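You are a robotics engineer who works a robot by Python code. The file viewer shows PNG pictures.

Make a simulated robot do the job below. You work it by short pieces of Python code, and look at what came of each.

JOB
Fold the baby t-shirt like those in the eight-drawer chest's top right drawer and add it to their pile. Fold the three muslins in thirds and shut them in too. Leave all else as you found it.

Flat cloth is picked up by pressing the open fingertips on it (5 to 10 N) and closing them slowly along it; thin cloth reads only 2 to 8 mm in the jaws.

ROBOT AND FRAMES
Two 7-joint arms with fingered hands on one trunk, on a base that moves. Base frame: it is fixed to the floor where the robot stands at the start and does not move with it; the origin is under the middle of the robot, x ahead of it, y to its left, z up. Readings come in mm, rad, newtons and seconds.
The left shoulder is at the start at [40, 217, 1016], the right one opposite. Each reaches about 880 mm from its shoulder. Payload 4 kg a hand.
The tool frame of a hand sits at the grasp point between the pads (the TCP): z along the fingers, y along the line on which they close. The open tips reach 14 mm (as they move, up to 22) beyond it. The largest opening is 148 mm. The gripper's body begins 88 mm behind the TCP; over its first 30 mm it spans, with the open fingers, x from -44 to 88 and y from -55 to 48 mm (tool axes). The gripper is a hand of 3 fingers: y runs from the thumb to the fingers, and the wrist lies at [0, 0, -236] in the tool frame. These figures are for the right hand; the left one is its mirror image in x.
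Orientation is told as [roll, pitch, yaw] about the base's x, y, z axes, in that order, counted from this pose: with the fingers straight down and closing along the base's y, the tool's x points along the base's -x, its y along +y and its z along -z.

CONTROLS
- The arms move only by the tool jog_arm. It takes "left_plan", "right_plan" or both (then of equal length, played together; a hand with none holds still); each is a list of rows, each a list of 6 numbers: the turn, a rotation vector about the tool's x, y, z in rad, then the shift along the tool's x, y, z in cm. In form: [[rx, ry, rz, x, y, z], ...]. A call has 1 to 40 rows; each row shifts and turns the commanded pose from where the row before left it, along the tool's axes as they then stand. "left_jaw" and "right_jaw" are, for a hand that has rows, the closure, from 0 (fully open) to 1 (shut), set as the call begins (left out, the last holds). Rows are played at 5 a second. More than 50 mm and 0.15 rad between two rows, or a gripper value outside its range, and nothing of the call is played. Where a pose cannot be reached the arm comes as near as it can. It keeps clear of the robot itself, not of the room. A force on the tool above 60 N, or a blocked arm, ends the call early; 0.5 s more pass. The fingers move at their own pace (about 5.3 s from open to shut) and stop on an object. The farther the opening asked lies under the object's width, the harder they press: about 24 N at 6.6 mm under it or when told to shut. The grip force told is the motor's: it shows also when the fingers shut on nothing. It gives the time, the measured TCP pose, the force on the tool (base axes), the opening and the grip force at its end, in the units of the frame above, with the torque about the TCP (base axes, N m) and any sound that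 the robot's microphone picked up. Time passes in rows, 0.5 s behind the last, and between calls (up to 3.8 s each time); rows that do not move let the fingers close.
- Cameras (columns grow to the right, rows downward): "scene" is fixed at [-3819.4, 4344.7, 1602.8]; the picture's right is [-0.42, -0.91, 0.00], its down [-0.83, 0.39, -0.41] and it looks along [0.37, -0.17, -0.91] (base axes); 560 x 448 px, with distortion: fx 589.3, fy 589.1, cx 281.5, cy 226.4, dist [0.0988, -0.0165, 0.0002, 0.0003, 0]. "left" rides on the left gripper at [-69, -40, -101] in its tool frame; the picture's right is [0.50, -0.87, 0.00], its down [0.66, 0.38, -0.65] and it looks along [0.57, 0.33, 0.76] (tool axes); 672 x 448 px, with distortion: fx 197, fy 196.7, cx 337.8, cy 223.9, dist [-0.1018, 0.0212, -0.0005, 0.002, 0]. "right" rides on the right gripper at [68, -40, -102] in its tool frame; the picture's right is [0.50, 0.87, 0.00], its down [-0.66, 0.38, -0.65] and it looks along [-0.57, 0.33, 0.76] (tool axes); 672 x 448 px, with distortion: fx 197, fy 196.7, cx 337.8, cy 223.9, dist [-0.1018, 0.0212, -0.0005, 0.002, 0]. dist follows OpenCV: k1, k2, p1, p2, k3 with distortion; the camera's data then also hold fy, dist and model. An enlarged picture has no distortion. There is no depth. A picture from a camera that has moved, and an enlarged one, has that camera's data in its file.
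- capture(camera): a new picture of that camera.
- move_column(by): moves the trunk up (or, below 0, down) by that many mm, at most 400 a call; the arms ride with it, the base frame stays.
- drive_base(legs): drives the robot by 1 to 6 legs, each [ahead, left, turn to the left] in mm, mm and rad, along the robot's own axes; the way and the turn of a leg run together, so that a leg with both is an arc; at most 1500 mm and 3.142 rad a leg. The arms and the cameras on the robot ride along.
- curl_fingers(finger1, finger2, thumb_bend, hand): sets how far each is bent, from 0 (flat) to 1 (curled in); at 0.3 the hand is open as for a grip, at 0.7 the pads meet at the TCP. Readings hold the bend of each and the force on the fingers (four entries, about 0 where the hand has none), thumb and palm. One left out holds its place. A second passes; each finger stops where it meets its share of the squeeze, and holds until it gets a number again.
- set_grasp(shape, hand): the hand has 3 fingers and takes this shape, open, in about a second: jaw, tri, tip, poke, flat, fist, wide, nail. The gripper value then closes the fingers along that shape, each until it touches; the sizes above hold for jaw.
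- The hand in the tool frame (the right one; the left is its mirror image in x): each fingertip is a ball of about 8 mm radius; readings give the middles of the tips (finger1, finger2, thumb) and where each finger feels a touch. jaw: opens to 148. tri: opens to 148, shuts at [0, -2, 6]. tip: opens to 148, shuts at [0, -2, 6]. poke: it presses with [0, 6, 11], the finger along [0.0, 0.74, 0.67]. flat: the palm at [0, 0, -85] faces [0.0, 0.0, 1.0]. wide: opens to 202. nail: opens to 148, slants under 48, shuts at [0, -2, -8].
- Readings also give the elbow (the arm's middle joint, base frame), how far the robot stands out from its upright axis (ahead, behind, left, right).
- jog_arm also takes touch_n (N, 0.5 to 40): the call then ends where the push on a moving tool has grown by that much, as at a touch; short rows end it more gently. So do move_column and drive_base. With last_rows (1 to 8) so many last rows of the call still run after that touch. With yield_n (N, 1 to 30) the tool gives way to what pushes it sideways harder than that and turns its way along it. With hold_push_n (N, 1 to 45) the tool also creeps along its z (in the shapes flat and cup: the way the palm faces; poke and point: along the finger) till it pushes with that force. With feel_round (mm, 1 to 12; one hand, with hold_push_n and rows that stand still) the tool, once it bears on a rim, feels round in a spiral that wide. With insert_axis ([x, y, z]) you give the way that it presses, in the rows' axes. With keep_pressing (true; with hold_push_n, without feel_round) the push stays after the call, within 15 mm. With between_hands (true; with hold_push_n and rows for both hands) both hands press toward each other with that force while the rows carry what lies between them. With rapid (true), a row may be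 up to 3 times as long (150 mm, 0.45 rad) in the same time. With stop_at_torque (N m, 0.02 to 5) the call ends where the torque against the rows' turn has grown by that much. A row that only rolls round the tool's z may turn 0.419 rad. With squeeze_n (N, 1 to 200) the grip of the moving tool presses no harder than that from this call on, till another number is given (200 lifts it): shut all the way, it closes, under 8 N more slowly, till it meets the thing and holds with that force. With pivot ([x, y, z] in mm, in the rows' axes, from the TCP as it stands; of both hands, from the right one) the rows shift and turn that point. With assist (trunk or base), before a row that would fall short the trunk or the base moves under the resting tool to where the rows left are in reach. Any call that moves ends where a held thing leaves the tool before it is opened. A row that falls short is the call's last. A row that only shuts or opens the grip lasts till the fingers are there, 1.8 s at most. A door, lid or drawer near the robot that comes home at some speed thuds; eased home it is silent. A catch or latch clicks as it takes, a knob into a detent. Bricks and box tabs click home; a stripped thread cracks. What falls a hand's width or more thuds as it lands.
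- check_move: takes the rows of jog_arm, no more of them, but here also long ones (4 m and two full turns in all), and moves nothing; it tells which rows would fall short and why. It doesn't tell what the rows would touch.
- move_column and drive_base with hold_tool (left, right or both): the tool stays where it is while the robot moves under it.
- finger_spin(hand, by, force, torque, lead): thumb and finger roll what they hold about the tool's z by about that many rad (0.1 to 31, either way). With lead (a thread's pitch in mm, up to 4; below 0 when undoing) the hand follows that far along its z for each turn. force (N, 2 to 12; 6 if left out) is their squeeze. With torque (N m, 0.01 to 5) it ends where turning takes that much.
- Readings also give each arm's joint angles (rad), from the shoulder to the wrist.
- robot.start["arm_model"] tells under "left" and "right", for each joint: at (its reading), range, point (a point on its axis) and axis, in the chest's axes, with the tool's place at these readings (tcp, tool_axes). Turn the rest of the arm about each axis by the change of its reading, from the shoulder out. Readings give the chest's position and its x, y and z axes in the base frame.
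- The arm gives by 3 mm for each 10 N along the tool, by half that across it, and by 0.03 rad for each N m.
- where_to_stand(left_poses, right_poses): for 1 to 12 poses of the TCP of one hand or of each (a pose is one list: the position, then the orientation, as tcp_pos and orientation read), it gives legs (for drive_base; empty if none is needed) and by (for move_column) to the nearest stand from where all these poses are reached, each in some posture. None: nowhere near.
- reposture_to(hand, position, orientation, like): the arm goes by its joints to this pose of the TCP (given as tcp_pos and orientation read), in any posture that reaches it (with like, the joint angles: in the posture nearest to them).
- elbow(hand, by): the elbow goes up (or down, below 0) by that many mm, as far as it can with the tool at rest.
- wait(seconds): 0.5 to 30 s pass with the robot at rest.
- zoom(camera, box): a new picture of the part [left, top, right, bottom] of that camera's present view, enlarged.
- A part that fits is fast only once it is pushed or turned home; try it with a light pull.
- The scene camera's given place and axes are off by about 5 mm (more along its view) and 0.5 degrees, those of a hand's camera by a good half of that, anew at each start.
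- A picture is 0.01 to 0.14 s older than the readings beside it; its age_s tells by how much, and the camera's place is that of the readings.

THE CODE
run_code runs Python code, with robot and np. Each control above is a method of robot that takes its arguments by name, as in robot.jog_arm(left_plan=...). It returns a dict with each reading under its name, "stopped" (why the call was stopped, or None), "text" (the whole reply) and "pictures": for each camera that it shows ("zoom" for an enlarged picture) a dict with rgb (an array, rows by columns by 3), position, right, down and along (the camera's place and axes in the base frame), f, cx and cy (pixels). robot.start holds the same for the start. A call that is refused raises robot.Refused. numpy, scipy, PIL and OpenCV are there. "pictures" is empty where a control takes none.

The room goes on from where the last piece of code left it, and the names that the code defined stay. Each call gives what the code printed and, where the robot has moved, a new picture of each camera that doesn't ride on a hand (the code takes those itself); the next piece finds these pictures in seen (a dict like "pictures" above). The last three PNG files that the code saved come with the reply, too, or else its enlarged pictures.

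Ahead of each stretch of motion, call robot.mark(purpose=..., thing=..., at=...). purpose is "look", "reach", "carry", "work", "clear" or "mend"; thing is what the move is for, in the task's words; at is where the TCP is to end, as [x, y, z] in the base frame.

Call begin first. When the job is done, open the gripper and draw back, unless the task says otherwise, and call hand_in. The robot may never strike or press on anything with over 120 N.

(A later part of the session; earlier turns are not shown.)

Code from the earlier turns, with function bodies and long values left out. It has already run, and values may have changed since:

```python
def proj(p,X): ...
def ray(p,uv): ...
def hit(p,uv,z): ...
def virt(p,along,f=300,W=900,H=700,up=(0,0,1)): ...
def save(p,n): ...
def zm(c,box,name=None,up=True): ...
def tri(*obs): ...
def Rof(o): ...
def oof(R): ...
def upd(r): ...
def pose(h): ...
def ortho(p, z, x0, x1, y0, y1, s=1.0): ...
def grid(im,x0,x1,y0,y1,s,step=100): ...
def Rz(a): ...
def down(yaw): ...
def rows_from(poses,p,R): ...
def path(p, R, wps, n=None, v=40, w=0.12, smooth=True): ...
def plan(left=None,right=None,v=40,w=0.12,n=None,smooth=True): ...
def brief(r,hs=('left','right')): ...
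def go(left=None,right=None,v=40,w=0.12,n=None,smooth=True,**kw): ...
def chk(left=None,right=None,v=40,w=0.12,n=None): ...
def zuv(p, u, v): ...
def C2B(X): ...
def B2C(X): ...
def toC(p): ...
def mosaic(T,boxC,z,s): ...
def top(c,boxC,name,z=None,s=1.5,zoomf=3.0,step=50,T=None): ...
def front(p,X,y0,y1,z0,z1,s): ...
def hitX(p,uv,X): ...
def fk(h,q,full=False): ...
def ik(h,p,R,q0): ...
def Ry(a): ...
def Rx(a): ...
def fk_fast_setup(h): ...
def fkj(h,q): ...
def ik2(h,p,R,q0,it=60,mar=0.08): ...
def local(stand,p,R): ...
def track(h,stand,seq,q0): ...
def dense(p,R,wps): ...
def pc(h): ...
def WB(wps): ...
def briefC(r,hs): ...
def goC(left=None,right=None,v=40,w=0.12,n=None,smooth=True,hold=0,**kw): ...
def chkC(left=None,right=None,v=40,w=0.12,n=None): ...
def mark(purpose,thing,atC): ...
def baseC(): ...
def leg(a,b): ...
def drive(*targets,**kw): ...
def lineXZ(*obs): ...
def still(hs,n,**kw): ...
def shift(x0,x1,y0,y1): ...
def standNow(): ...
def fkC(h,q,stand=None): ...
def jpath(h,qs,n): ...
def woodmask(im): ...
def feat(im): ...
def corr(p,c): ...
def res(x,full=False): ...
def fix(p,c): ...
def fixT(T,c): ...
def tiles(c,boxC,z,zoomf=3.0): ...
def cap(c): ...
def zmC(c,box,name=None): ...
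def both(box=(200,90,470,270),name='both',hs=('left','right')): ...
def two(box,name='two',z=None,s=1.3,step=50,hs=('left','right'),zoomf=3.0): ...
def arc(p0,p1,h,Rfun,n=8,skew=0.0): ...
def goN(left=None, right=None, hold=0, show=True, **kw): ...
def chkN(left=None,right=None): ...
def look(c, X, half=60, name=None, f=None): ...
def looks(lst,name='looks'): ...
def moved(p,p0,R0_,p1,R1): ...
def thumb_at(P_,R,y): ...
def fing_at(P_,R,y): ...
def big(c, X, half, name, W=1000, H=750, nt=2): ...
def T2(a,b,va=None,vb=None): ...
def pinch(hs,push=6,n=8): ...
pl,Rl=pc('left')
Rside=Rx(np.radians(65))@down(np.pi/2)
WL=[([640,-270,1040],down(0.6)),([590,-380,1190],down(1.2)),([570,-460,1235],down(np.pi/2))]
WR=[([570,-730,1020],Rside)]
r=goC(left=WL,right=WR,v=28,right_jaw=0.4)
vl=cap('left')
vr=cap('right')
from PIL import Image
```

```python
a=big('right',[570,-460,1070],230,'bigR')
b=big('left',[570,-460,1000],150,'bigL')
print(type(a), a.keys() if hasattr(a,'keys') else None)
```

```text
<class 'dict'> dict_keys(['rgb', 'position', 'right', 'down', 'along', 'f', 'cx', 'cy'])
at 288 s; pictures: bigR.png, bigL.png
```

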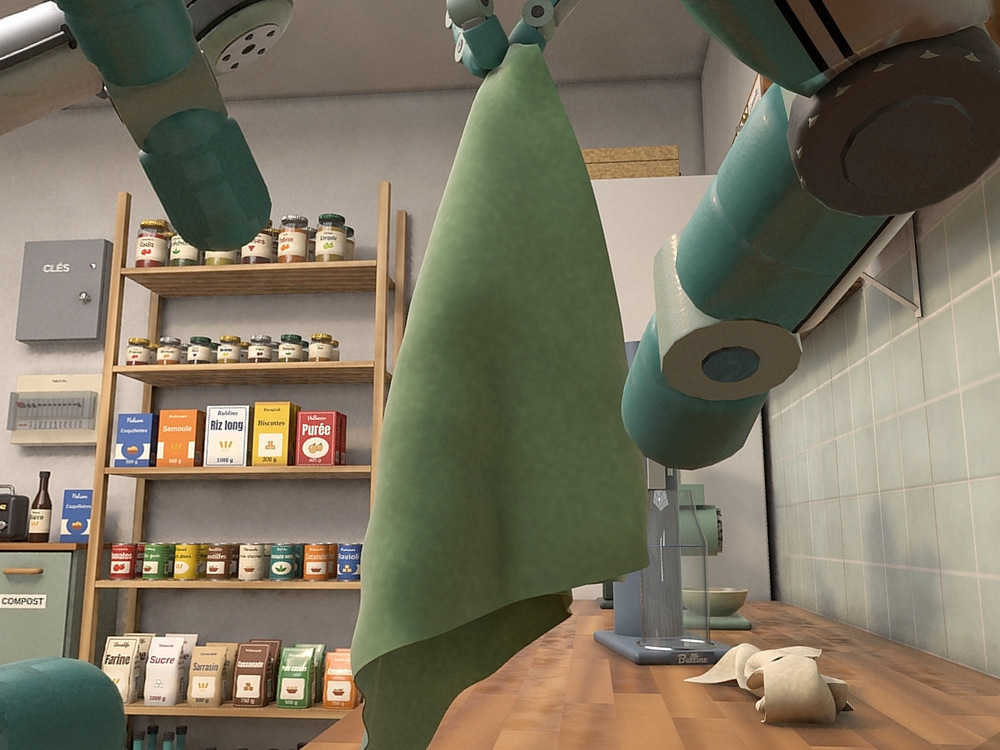

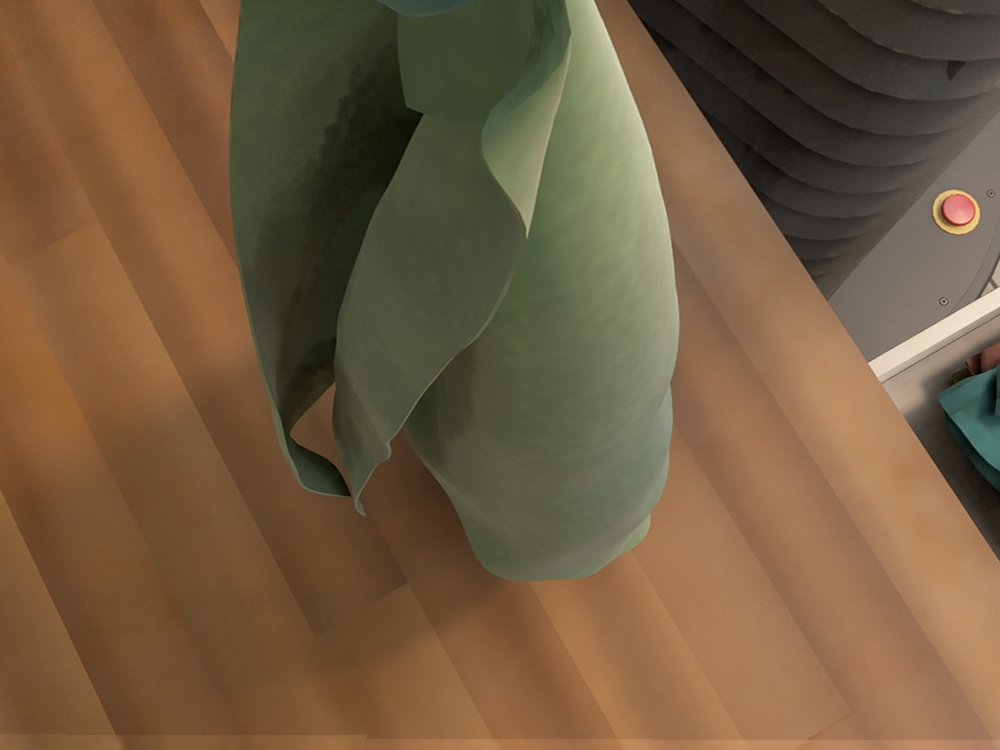

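```python
for ua,ub in [((648,568),(300,487)),((648,568),(350,497)),((648,568),(290,440)),((571,597),(390,450)),((571,612),(362,515)),((571,597),(362,515)),((571,612),(390,450))]:
    print(ua,ub,tri((a,ua),(b,ub)))
a2=big('right',[590,-450,990],110,'bigR2')
b2=big('left',[610,-440,990],70,'bigL2')
print(a['position'],b['position'])
```

```text
(648, 568) (300, 487) (array([ 636.718258  , -462.97345323,  983.83182896]), [2.226811005289902, 2.226811005289907])
(648, 568) (350, 497) (array([ 631.10767843, -453.24481034,  983.03755716]), [4.014146004465305, 4.014146004465293])
(648, 568) (290, 440) (array([ 634.20846935, -477.55626165,  984.24510137]), [0.6532241875618032, 0.653224187561762])
(571, 597) (390, 450) (array([ 605.29167644, -462.19768624,  971.15919408]), [4.122564066726316, 4.122564066726554])
(571, 612) (362, 515) (array([ 614.06142442, -449.5280179 ,  964.35372067]), [13.26535139288053, 13.265351392880389])
(571, 597) (362, 515) (array([ 613.95444454, -448.46989469,  970.77288754]), [13.0862393084926, 13.086239308492667])
(571, 612) (390, 450) (array([ 605.24808107, -463.44029937,  964.96755706]), [4.14388157255096, 4.143881572551047])
[ 609.45368635 -851.4103149   998.55714319] [ 610.73101549 -388.7116392  1337.14131279]
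at 288 s; pictures: bigR2.png, bigL2.png
```

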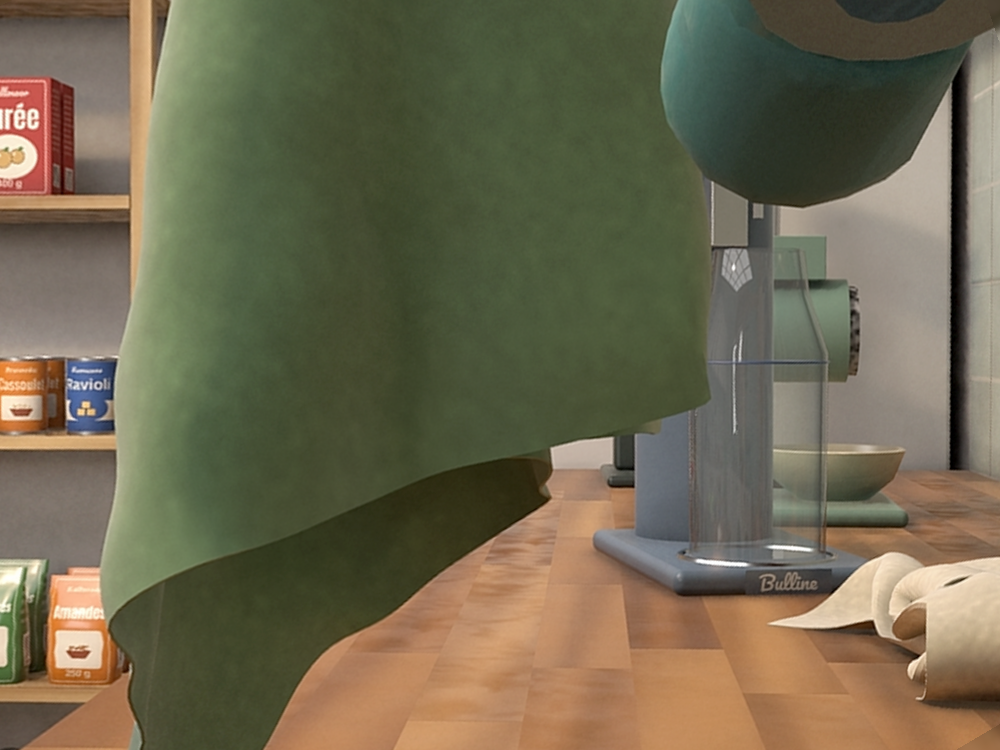

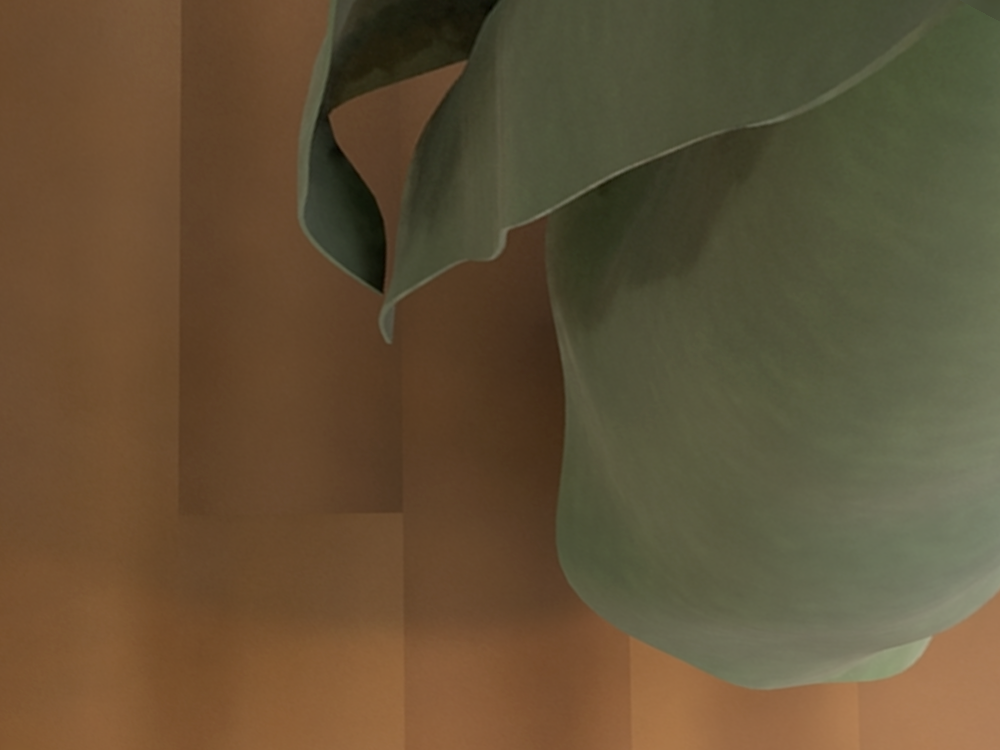

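```python
W1=[([570,-460,1235],down(np.radians(-10)))]
c=chkC(left=W1);print(c['text'][:300])
if 'every row' in c['text']:
    mark('work','green muslin',[570,-460,1235])
    r=goC(left=W1,w=0.12)
    a=big('right',[570,-480,1070],200,'bigR')
    b=big('left',[570,-480,1000],150,'bigL')
```

```text
every row is in reach
every row is in reach
left fingertips at the last pose, as now bent (base frame): [[676.0, -275.0, 1229.0], [666.0, -279.0, 1229.0], [675.0, -290.0, 1228.0]]
t 292.0   baseC [ 141. -699.] 0.323 cz 1148.3
  left [ 570.1 -458.1 1234. ] [ 0.005  0.    -0.176] F [ 0.5  0.5 -0.4] gap 0.0 grip 24.3 ff [0.0, 0.0, 0.0, 0.0, 0.0, 0.0] q [ 2.33  0.3  -1.82  1.25 -1.7   2.26 -1.94] el [ 334. -323. 1391.]
at 294 s; pictures: scene, bigR.png, bigL.png
```

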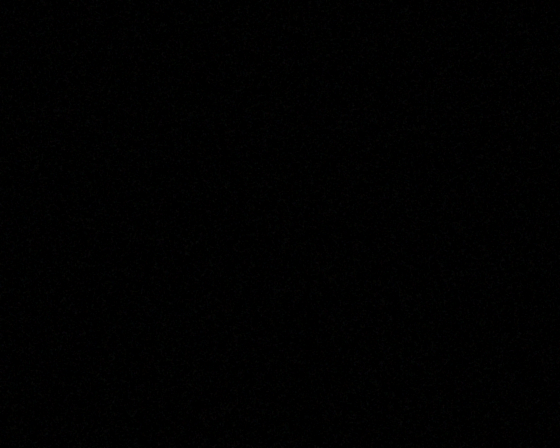

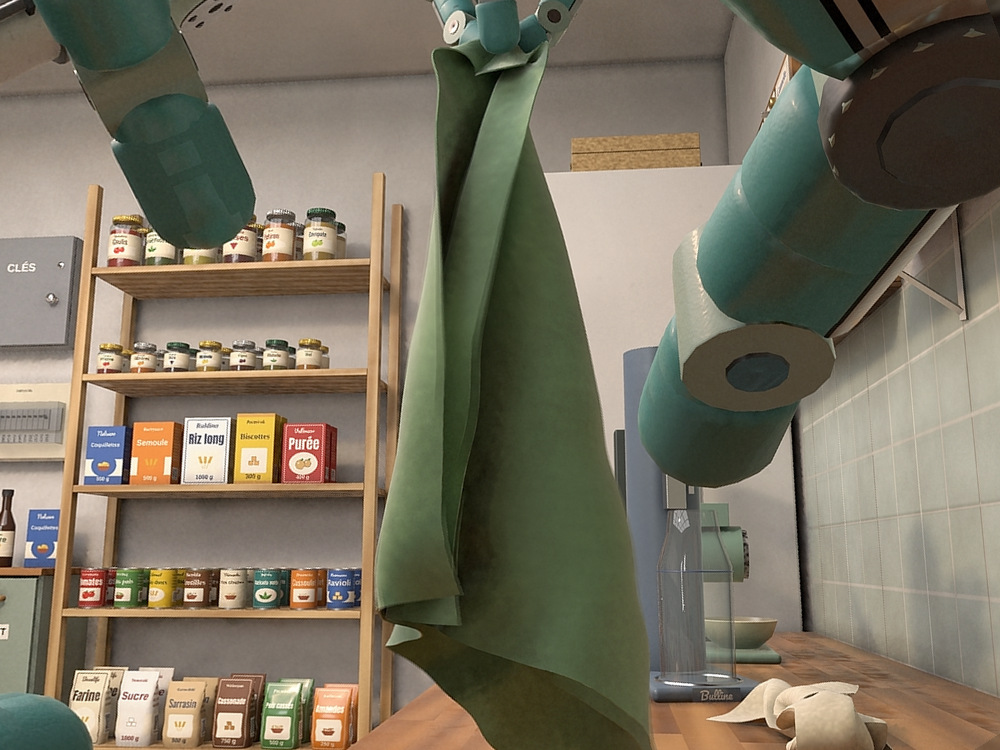

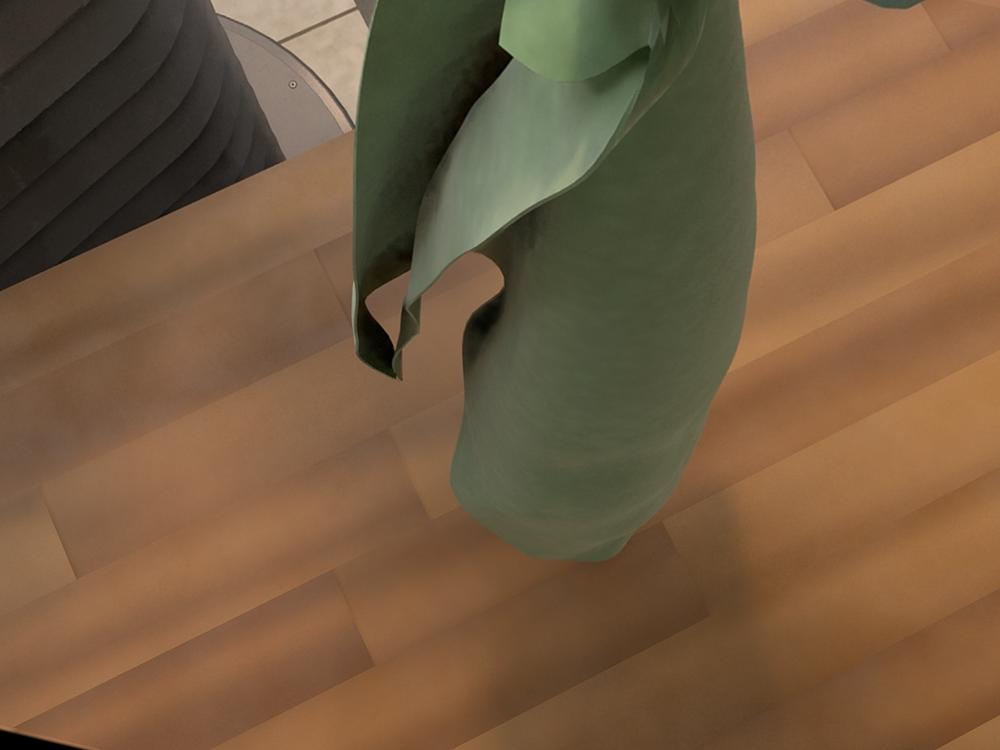

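```python
def ray(v,uv):
    d=np.array(v['along'])+np.array(v['right'])*(uv[0]-v['cx'])/v['f']+np.array(v['down'])*(uv[1]-v['cy'])/v['f']
    return np.array(v['position']),d/np.linalg.norm(d)
def dens(P,n=40):
    P=np.array(P,float);out=[]
    for i in range(len(P)-1):
        for t in np.linspace(0,1,n,endpoint=False): out.append(P[i]*(1-t)+P[i+1]*t)
    out.append(P[-1]);return out
def match(va,pts,vb,curve):
    C=dens(curve)
    for u in pts:
        best=min(((tri((va,u),(vb,c))) +(c,) for c in C),key=lambda x:x[1][0])
        print(u,np.round(best[0]),round(best[1][0],1),np.round(best[2]))
print('B');match(a,[(436,150),(440,250),(442,330),(443,400),(443,500),(447,550),(462,595)],b,[(375,0),(358,120),(355,250),(353,310),(357,355),(397,378)])
print('D');match(a,[(518,150),(490,250),(478,330),(478,400),(463,480),(457,560),(460,625)],b,[(665,0),(640,90),(590,175),(520,215),(460,255),(420,295),(418,335),(398,350),(400,380)])
a2=big('right',[560,-520,1020],80,'bigR2')
b2=big('left',[560,-520,990],70,'bigL2')
```

```text
B
Traceback (most recent call last):
  File "code104", line 14, in <module>
    print('B');match(a,[(436,150),(440,250),(442,330),(443,400),(443,500),(447,550),(462,595)],b,[(375,0),(358,120),(355,250),(353,310),(357,355),(397,378)])
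               ~~~~~^^^^^^^^^^^^^^^^^^^^^^^^^^^^^^^^^^^^^^^^^^^^^^^^^^^^^^^^^^^^^^^^^^^^^^^^^^^^^^^^^^^^^^^^^^^^^^^^^^^^^^^^^^^^^^^^^^^^^^^^^^^^^^^^^^^^^^^^^
  File "code104", line 12, in match
    best=min(((tri((va,u),(vb,c))) +(c,) for c in C),key=lambda x:x[1][0])
  File "code104", line 12, in <genexpr>
    best=min(((tri((va,u),(vb,c))) +(c,) for c in C),key=lambda x:x[1][0])
               ~~~^^^^^^^^^^^^^^^
  File "code3", line 12, in tri
    d=ray(p,uv);M=np.eye(3)-np.outer(d,d);A+=M;b+=M@p['position']
                  ~~~~~~~~~^~~~~~~~~~~~~~
ValueError: operands could not be broadcast together with shapes (3,3) (6,6)
at 294 s; pictures: none, as the robot has not moved
```

```python
import types,cv2
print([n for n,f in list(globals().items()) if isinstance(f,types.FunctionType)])
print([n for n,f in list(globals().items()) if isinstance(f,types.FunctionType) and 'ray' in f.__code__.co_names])
print({k:(v if k!='rgb' else v.shape) for k,v in vl.items()})
def ray(p,uv):
    x=(uv[0]-p['cx'])/p['f'];y=(uv[1]-p['cy'])/p.get('fy',p['f'])
    if p.get('dist') is not None and np.any(np.array(p['dist'])!=0):
        x,y=cv2.undistortPointsIter(np.array([[[x,y]]],float),np.eye(3),np.array(p['dist'],float),None,None,(3,100,1e-9))[0,0]
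    d=np.array(p['along'])+np.array(p['right'])*x+np.array(p['down'])*y
    return d/np.linalg.norm(d)
print('B');match(a,[(436,150),(440,250),(442,330),(443,400),(443,500),(447,550),(462,595)],b,[(375,0),(358,120),(355,250),(353,310),(357,355),(397,378)])
print('D');match(a,[(518,150),(490,250),(478,330),(478,400),(463,480),(457,560),(460,625)],b,[(665,0),(640,90),(590,175),(520,215),(460,255),(420,295),(418,335),(398,350),(400,380)])
a2=big('right',[560,-520,1020],80,'bigR2')
b2=big('left',[560,-520,990],70,'bigL2')
```

```text
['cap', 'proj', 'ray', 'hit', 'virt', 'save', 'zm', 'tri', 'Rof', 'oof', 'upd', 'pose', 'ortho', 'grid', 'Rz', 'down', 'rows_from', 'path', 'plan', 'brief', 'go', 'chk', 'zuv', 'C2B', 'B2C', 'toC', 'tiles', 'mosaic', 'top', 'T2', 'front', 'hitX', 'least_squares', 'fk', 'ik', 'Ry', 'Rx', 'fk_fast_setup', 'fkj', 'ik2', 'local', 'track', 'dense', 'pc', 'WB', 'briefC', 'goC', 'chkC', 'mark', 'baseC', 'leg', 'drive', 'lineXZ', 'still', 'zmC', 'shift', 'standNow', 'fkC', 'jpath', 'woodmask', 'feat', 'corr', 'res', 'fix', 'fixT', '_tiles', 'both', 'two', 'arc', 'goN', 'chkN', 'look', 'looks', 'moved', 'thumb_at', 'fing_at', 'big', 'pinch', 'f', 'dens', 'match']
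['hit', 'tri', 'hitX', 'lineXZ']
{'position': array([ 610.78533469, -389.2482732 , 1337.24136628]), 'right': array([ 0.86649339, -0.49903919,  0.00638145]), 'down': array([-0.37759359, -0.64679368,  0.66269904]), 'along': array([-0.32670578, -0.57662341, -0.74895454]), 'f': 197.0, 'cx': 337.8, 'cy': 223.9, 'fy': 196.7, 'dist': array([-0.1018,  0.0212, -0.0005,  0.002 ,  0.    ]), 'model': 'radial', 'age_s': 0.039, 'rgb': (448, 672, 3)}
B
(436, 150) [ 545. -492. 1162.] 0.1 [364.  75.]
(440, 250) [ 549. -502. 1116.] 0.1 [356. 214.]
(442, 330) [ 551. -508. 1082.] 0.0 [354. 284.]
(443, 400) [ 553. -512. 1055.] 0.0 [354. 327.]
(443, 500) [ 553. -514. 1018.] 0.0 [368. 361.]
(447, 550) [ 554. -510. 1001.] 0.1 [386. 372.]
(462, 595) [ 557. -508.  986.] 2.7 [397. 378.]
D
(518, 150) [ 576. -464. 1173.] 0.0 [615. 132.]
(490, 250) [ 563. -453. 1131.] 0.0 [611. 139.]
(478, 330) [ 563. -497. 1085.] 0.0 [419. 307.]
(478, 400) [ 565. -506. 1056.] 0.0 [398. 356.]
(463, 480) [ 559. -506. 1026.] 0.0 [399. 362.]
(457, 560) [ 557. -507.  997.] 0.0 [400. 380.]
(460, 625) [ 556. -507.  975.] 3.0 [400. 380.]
at 294 s; pictures: bigR2.png, bigL2.png
```

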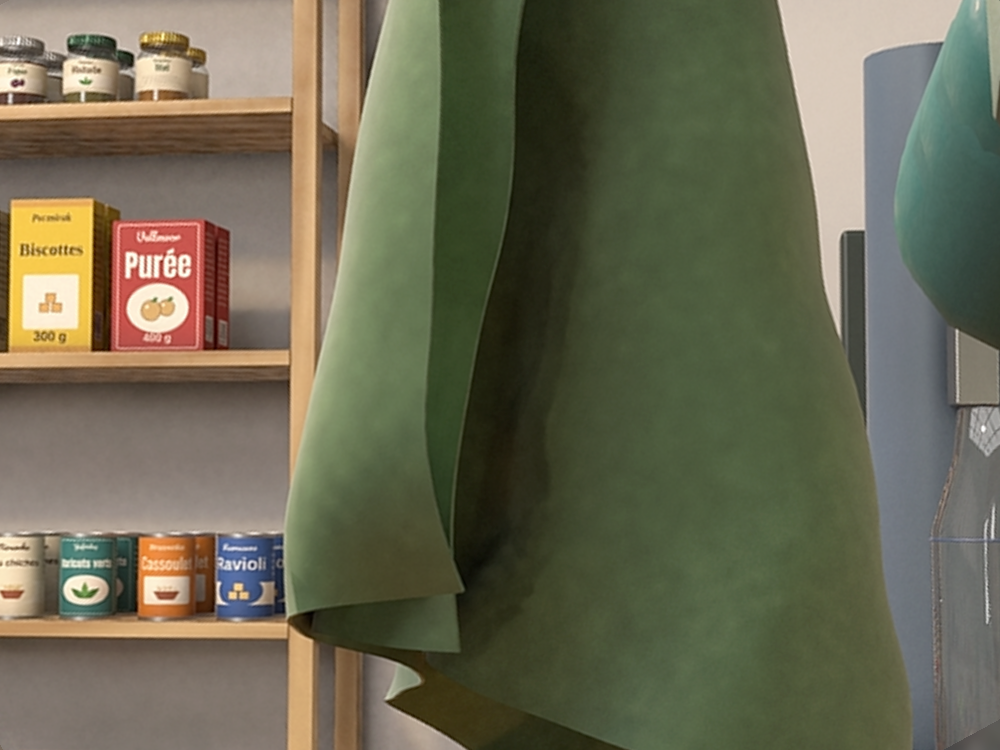

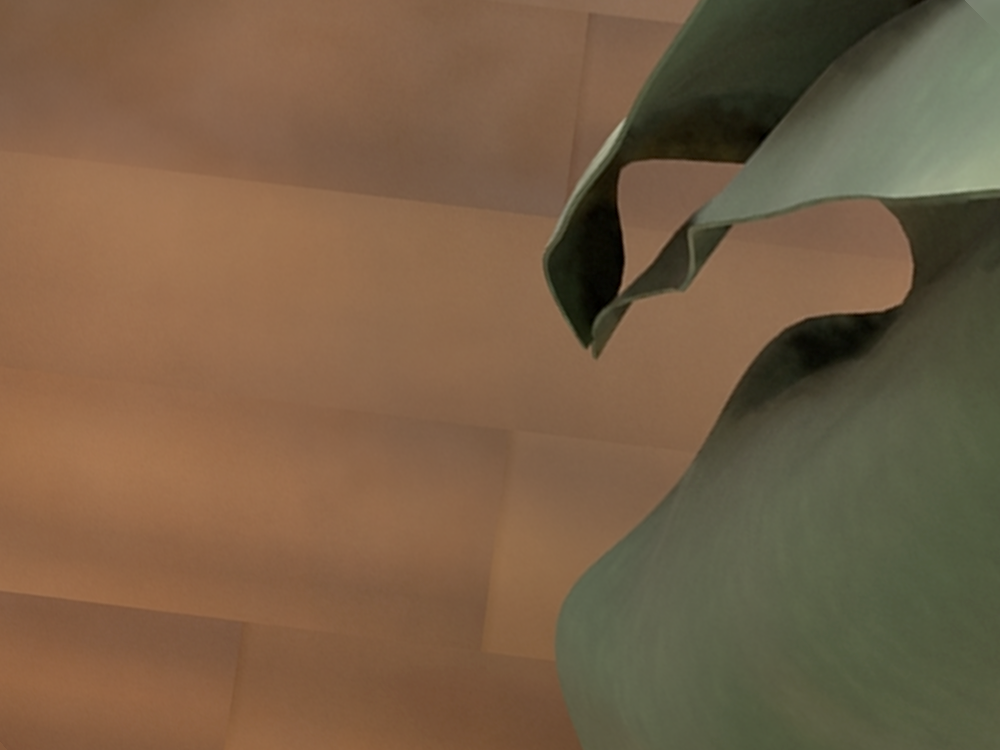

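```python
def tcp_th(P,R,r): return np.array(P,float)-R@np.array([0,-r,6.])
rj=lambda j:82-75*j
Rg=Rz(np.radians(10))@Rx(np.radians(70))@down(np.pi/2)
r_=rj(0.55)
W=[(tcp_th((574,-545,1110),Rg,r_),Rg),(tcp_th((566,-510,1111),Rg,r_),Rg),(tcp_th((555,-484,1110),Rg,r_),Rg)]
Wd=[(tcp_th((546,-492,1050),Rg,r_),Rg),(tcp_th((538,-497,1002),Rg,r_),Rg)]
print([np.round(w[0]) for w in W+Wd])
c=chkC(right=W+Wd);print(c['text'][:300])
if 'every row' in c['text']:
    mark('reach','green muslin',W[-1][0])
    r=goC(right=W,v=22,right_jaw=0.55)
    a=big('right',[555,-490,1090],90,'bigR')
    b=big('left',[555,-490,1090],90,'bigL')
```

```text
[array([ 535., -558., 1112.]), array([ 527., -523., 1113.]), array([ 516., -497., 1112.]), array([ 507., -505., 1052.]), array([ 499., -510., 1004.])]
every row is in reach
every row is in reach
right fingertips at the last pose, as now bent (base frame): [[601.0, -371.0, 960.0], [588.0, -343.0, 1044.0], [664.0, -323.0, 1002.0]]
t 297.4   baseC [ 141. -699.] 0.323 cz 1151.0
  right [ 516.  -496.4 1112.3] [ 0.016 -1.223  1.731] F [ 1.   0.6 -0.7] gap 65.9 grip 0.1 ff [0.0, 0.0, 0.1, 0.0, 0.0, 0.0] q [ 1.57  0.66 -1.41  2.19 -1.84  0.57  1.65] el [ 597. -988. 1155.]
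at 299 s; pictures: scene, bigR.png, bigL.png
```

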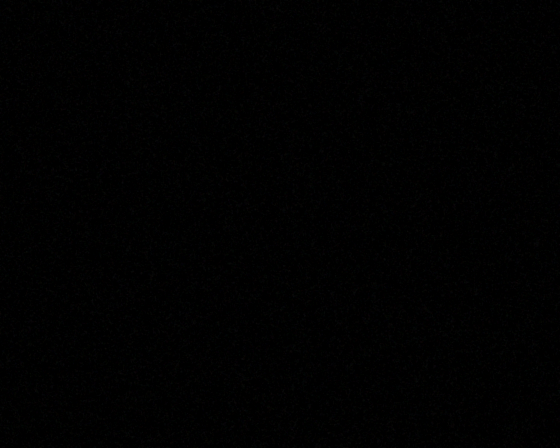

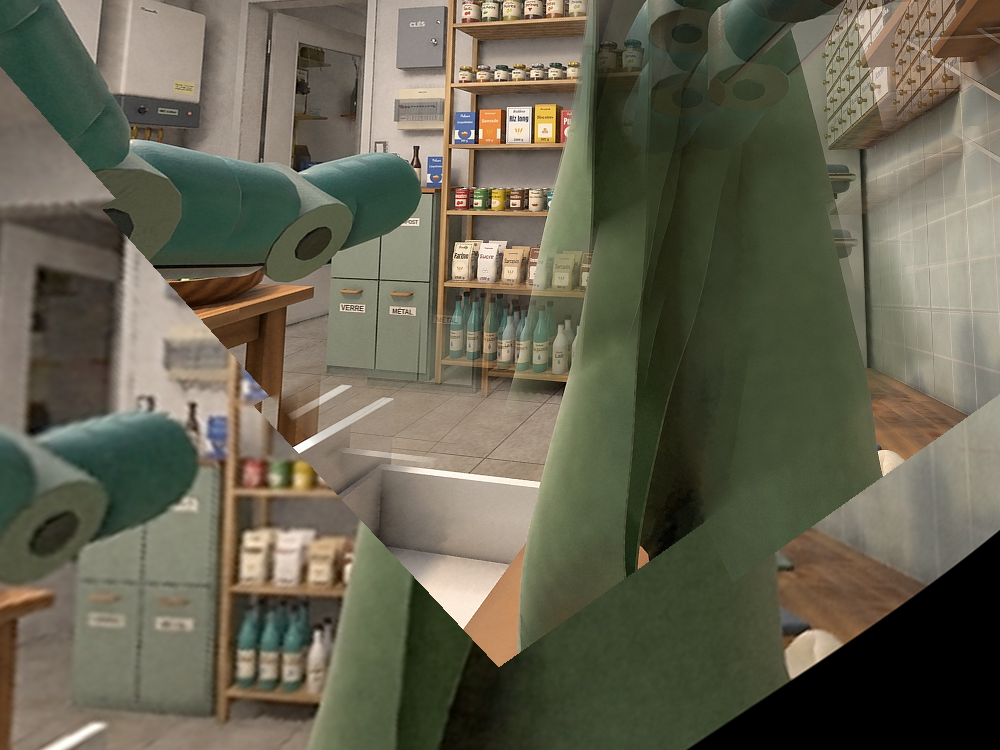

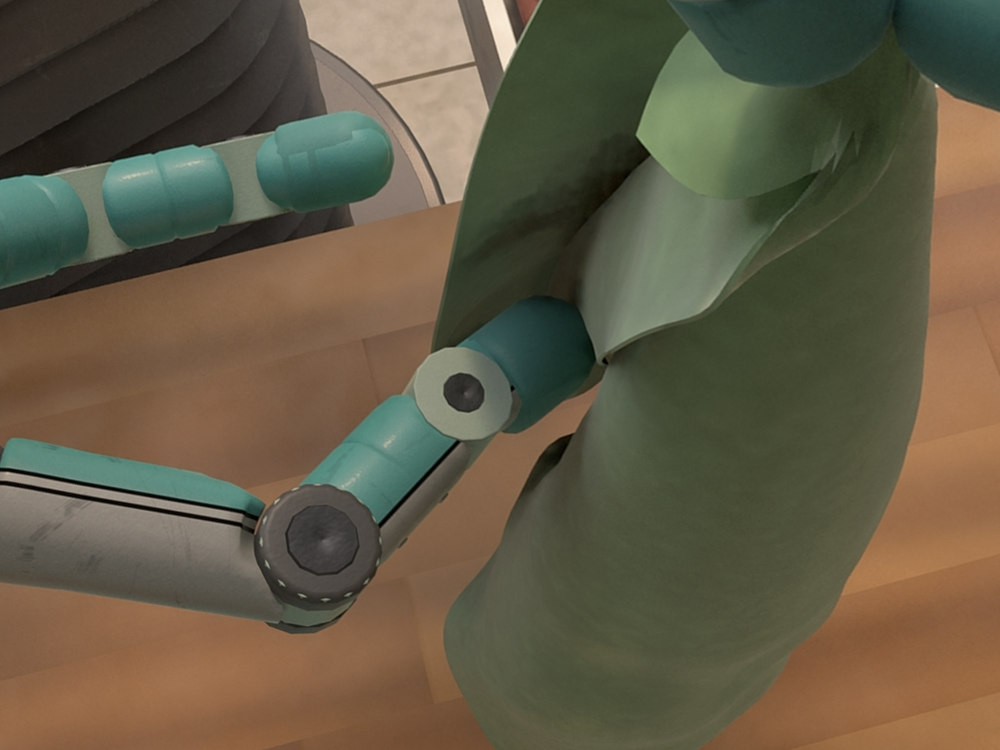

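```python
r=goC(right=Wd,v=12)
b=big('left',[540,-500,1005],70,'bigL')
both(box=(230,90,560,310),hs=('right',),name='bothR')
```

```text
t 301.9   baseC [ 141. -699.] 0.323 cz 1146.6
  right [ 499.2 -509.4 1003.9] [ 0.002 -1.218  1.745] F [ 1.3  1.2 -0.7] gap 65.9 grip 0.1 ff [0.0, 0.0, 0.0, 0.0, 0.1, 0.1] q [ 1.31  0.7  -1.47  2.26 -2.16  0.51  1.72] el [  586. -1003.  1073.]
at 302 s; pictures: scene, bigL.png, bothR.png
```

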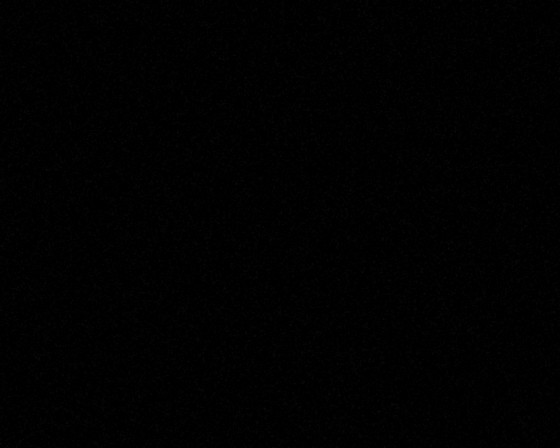

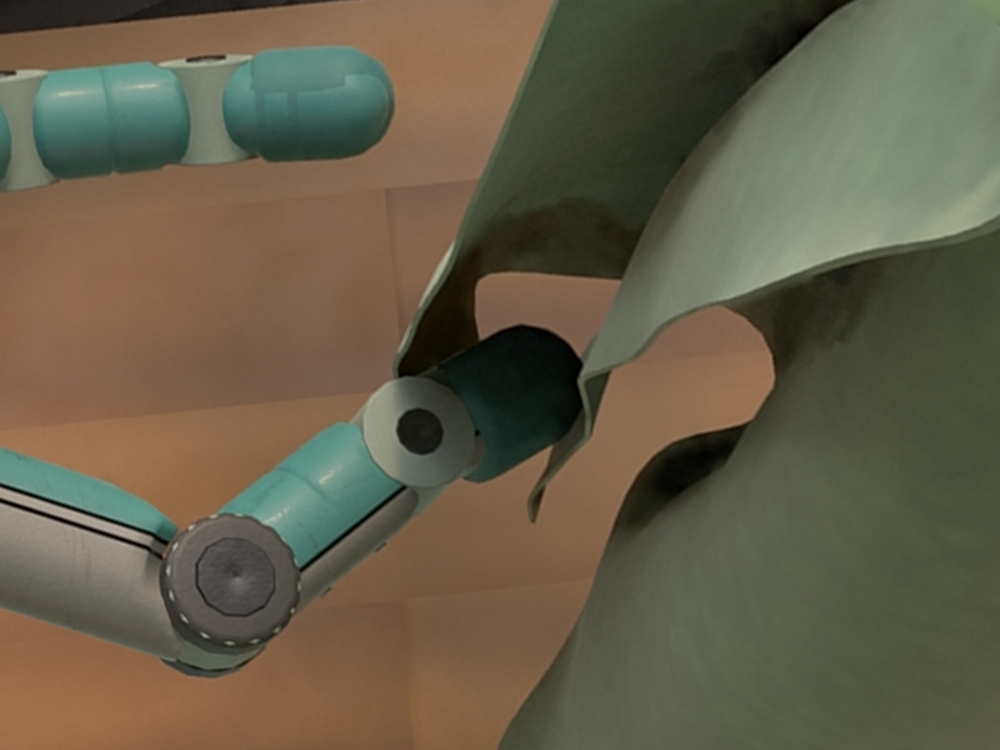

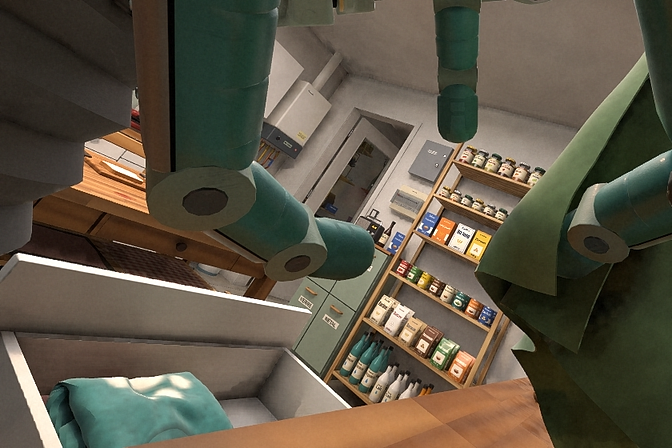

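```python
p,R=pc('right')
p1=p+R@np.array([0,-24,2.])
rows=[(p+(p1-p)*min(1,(i+1)/11),Rg) for i in range(14)]
mark('reach','green muslin',p1)
r=goN(right=rows,right_jaw=1.0)
b=big('left',[530,-500,1005],70,'bigL')
both(box=(230,90,560,310),hs=('right',),name='bothR')
```

```text
t 305.3   baseC [ 141. -699.] 0.323 cz 1147.3
  right [ 523.4 -503.2 1002.9] [-0.012 -1.225  1.759] F [ 1.5 -0.3  1.1] gap 0.0 grip 24.1 ff [0.0, 0.0, 0.0, 0.0, 0.0, 0.0] q [ 1.37  0.69 -1.54  2.17 -1.99  0.41  1.59] el [  590. -1000.  1089.]
  >> left_mean force: [0.3, 0.7, -0.46]
  >> right_mean force: [1.23, 0.47, -0.07]
at 307 s; pictures: scene, bigL.png, bothR.png
```

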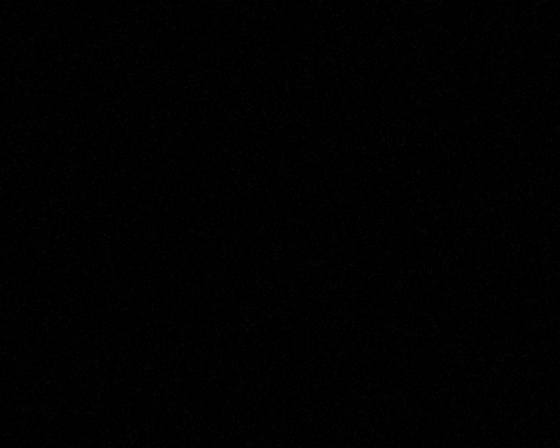

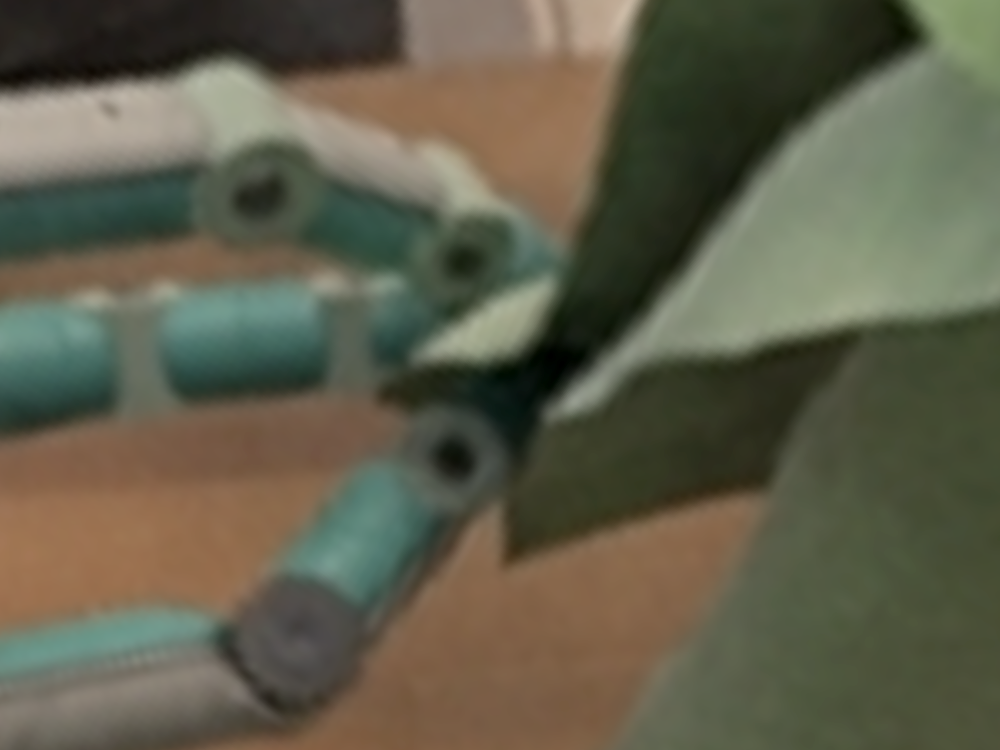

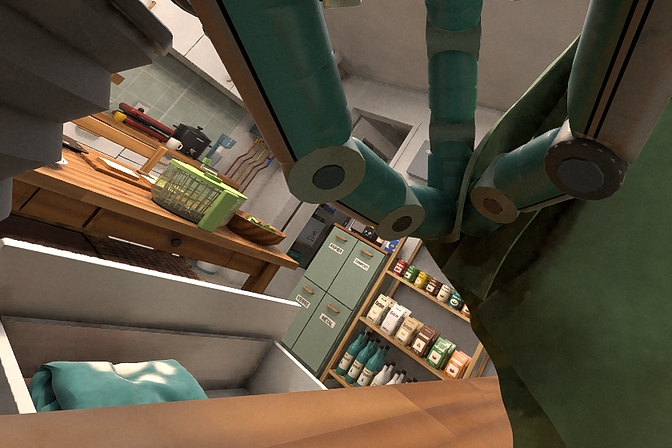

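```python
from scipy.spatial.transform import Rotation as Rot, Slerp
def slerpR(R0,R1,t): return R0@Rot.from_rotvec(t*Rot.from_matrix(R0.T@R1).as_rotvec()).as_matrix()
def sst(t): t=np.clip(t,0,1); return t*t*(3-2*t)
def ease(t): return 0.5*t+0.5*sst(t)
def spread(M1,u1,d1,yawL1,RR1,n,yawL0):
    pl,Rl=pc('left');pr,Rr=pc('right')
    al=pl+Rl[:,2]*6;ar=pr+Rr[:,2]*6
    M0=(al+ar)/2;u0=(al-ar);d0=np.linalg.norm(u0);u0/=d0
    u1=np.array(u1,float);ax=np.cross(u0,u1);ang=np.arctan2(np.linalg.norm(ax),u0@u1);ax/=np.linalg.norm(ax)
    L=[];Rr_=[]
    for i in range(1,n+1):
        t=ease(i/n);u=Rot.from_rotvec(ax*ang*t).apply(u0);M=M0+(np.array(M1)-M0)*t
        d=d0+(d1-d0)*t-14*np.sin(np.pi*t)
        Ra=down(yawL0+(yawL1-yawL0)*t);Rb=slerpR(Rr,RR1,t)
        L.append((M+u*d/2-Ra[:,2]*6,Ra));Rr_.append((M-u*d/2-Rb[:,2]*6,Rb))
    print('d0',d0)
    return L,Rr_
RB=Rx(np.radians(8))@down(np.pi/2)
L,Rr_=spread([440,-575,1135],[0,1,0],222,np.radians(120),RB,22,np.radians(-10))
ok=chkN(left=L,right=Rr_);print(ok)
if ok:
    mark('work','green muslin',Rr_[-1][0])
    r=goN(left=L,right=Rr_)
    vl=cap('left');vr=cap('right')
    Image.fromarray(np.hstack([vl['rgb'],vr['rgb']])).resize((2016,672),Image.LANCZOS).save('raw.png')
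```

```text
d0 235.55471099024788
every row is in reach
True
t 316.2   baseC [ 141. -699.] 0.323 cz 1147.4
  left [ 439.4 -464.1 1141.6] [4.000e-03 2.000e-03 2.094e+00] F [ 0.8  0.5 -0.3] gap 0.0 grip 24.5 ff [0.0, 0.0, 0.0, 0.0, 0.0, 0.1] q [ 2.09  0.6  -1.42  2.02 -1.75  2.19  0.94] el [ 312. -223. 1310.]
  right [ 438.1 -685.8 1141.2] [-0.002 -0.136  1.569] F [ 0.1  0.3 -0.1] gap 0.0 grip 23.8 ff [0.1, 0.1, 0.1, 0.0, 0.0, 0.0] q [ 2.31  0.58 -1.53  2.24 -1.38  1.69  1.48] el [ 524. -984. 1367.]
at 316 s; pictures: scene
```

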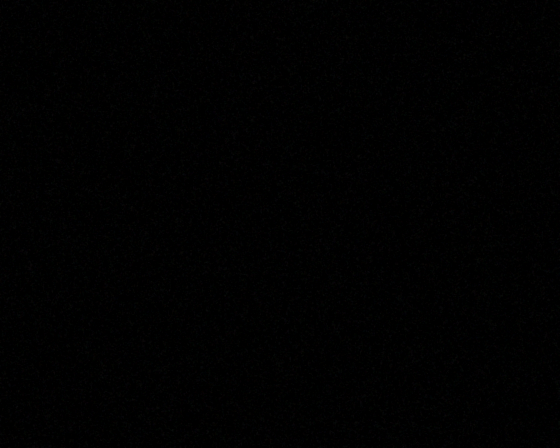

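```python
vl=cap('left');vr=cap('right')
Image.fromarray(np.hstack([vl['rgb'],vr['rgb']])).resize((2016,672),Image.LANCZOS).save('raw2.png')
```

```text
at 321 s; pictures: none, as the robot has not moved
```

```python
Image.fromarray(np.hstack([vl['rgb'],vr['rgb']])).save('raw.png')
_=both(box=(190,10,490,210),name='both')
```

```text
at 325 s; pictures: raw.png, both.png
```

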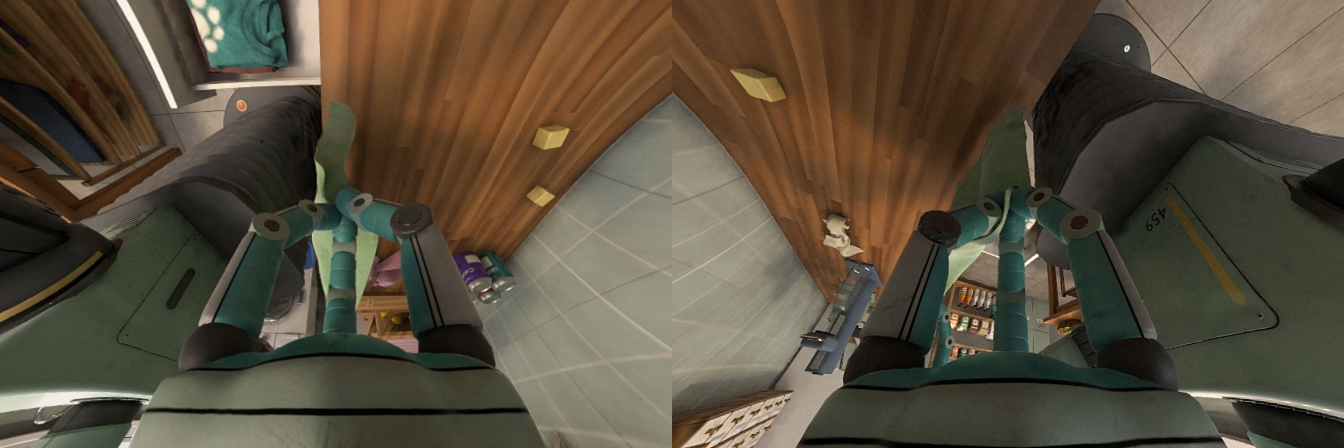

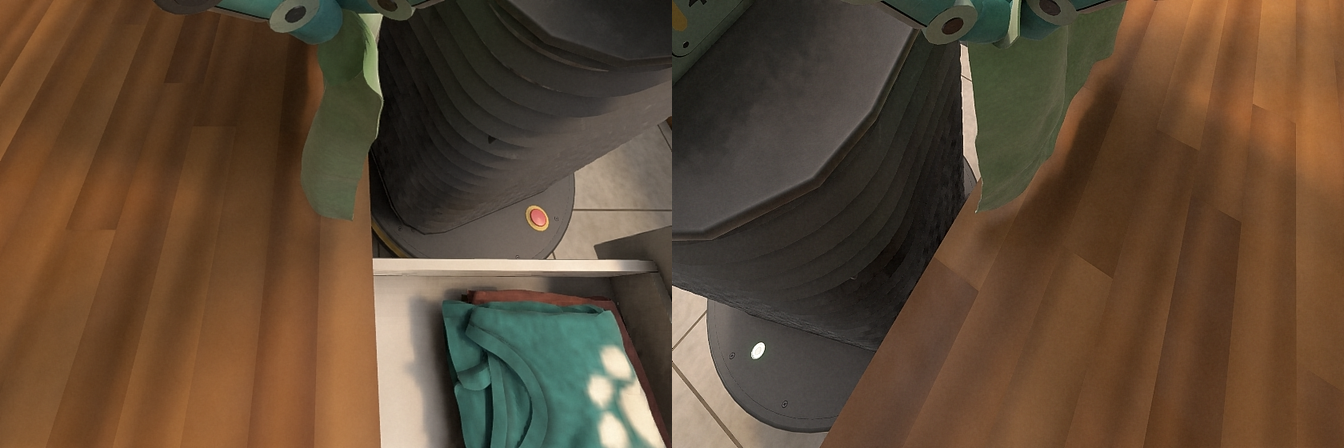

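```python
RA=down(np.radians(120))
pts=[(450,1095),(522,1040),(600,972),(668,908),(700,884)]
WL=[([x,-464,z],RA) for x,z in pts];WR=[([x,-686,z],RB) for x,z in pts]
c=chkC(left=WL,right=WR,v=22);print(c['text'][:200])
if 'every row' in c['text']:
    mark('work','green muslin',WR[-1][0])
    r=goC(left=WL,right=WR,v=22)
    _=two((400,780,-760,-390),s=1.6)
    _=both()
```

```text
every row is in reach
every row is in reach
left fingertips at the last pose, as now bent (base frame): [[800.0, -259.0, 882.0], [810.0, -257.0, 879.0], [807.0, -246.0, 878.0]]
right fingertips at the last pose, as now ben
t 329.6   baseC [ 141. -699.] 0.323 cz 1148.1
  left [ 700.6 -464.5  883.3] [-2.000e-03 -3.000e-03  2.094e+00] F [ 0.3  0.2 -0.3] gap 0.0 grip 24.2 ff [0.0, 0.0, 0.0, 0.0, 0.1, 0.0] q [ 1.59  0.15 -1.72  1.05 -2.03  1.75  0.56] el [ 447. -341. 1152.]
  right [ 700.5 -686.7  883.6] [-0.002 -0.143  1.569] F [0.3 0.  0.9] gap 0.0 grip 24.1 ff [0.0, 0.0, 0.1, 0.1, 0.1, 0.0] q [ 1.76  0.61 -1.96  1.66 -1.78  1.34  0.93] el [ 599. -972. 1197.]
at 330 s; pictures: scene, two.png, both.png
```

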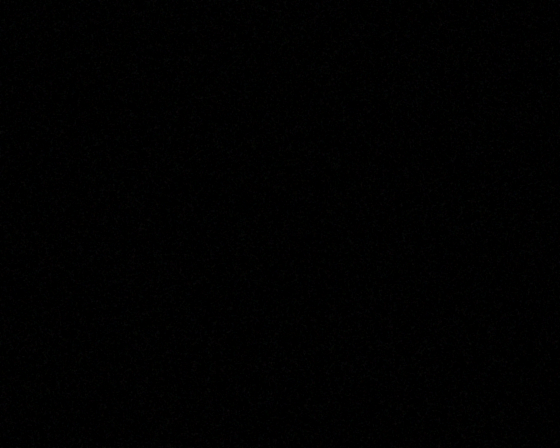

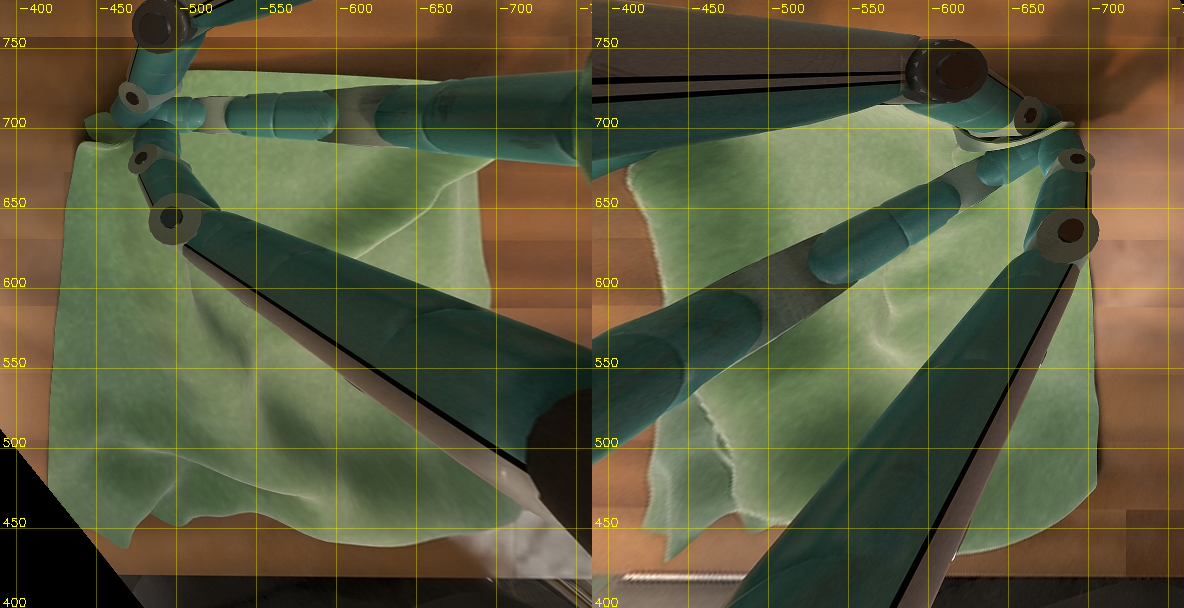

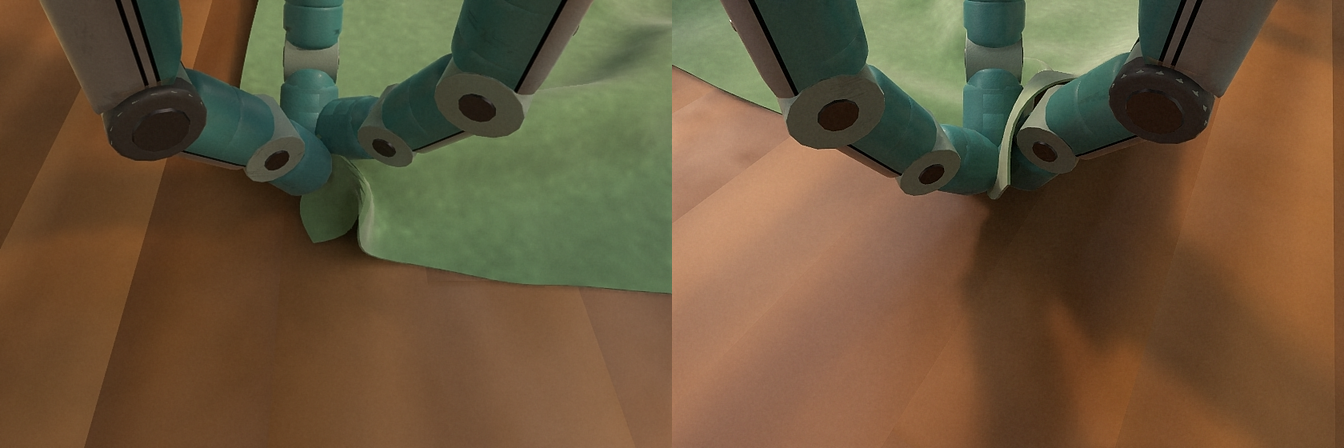

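```python
a=big('left',[480,-500,856],130,'bigL')
b=big('right',[500,-580,856],190,'bigR')
```

```text
at 330 s; pictures: bigL.png, bigR.png
```

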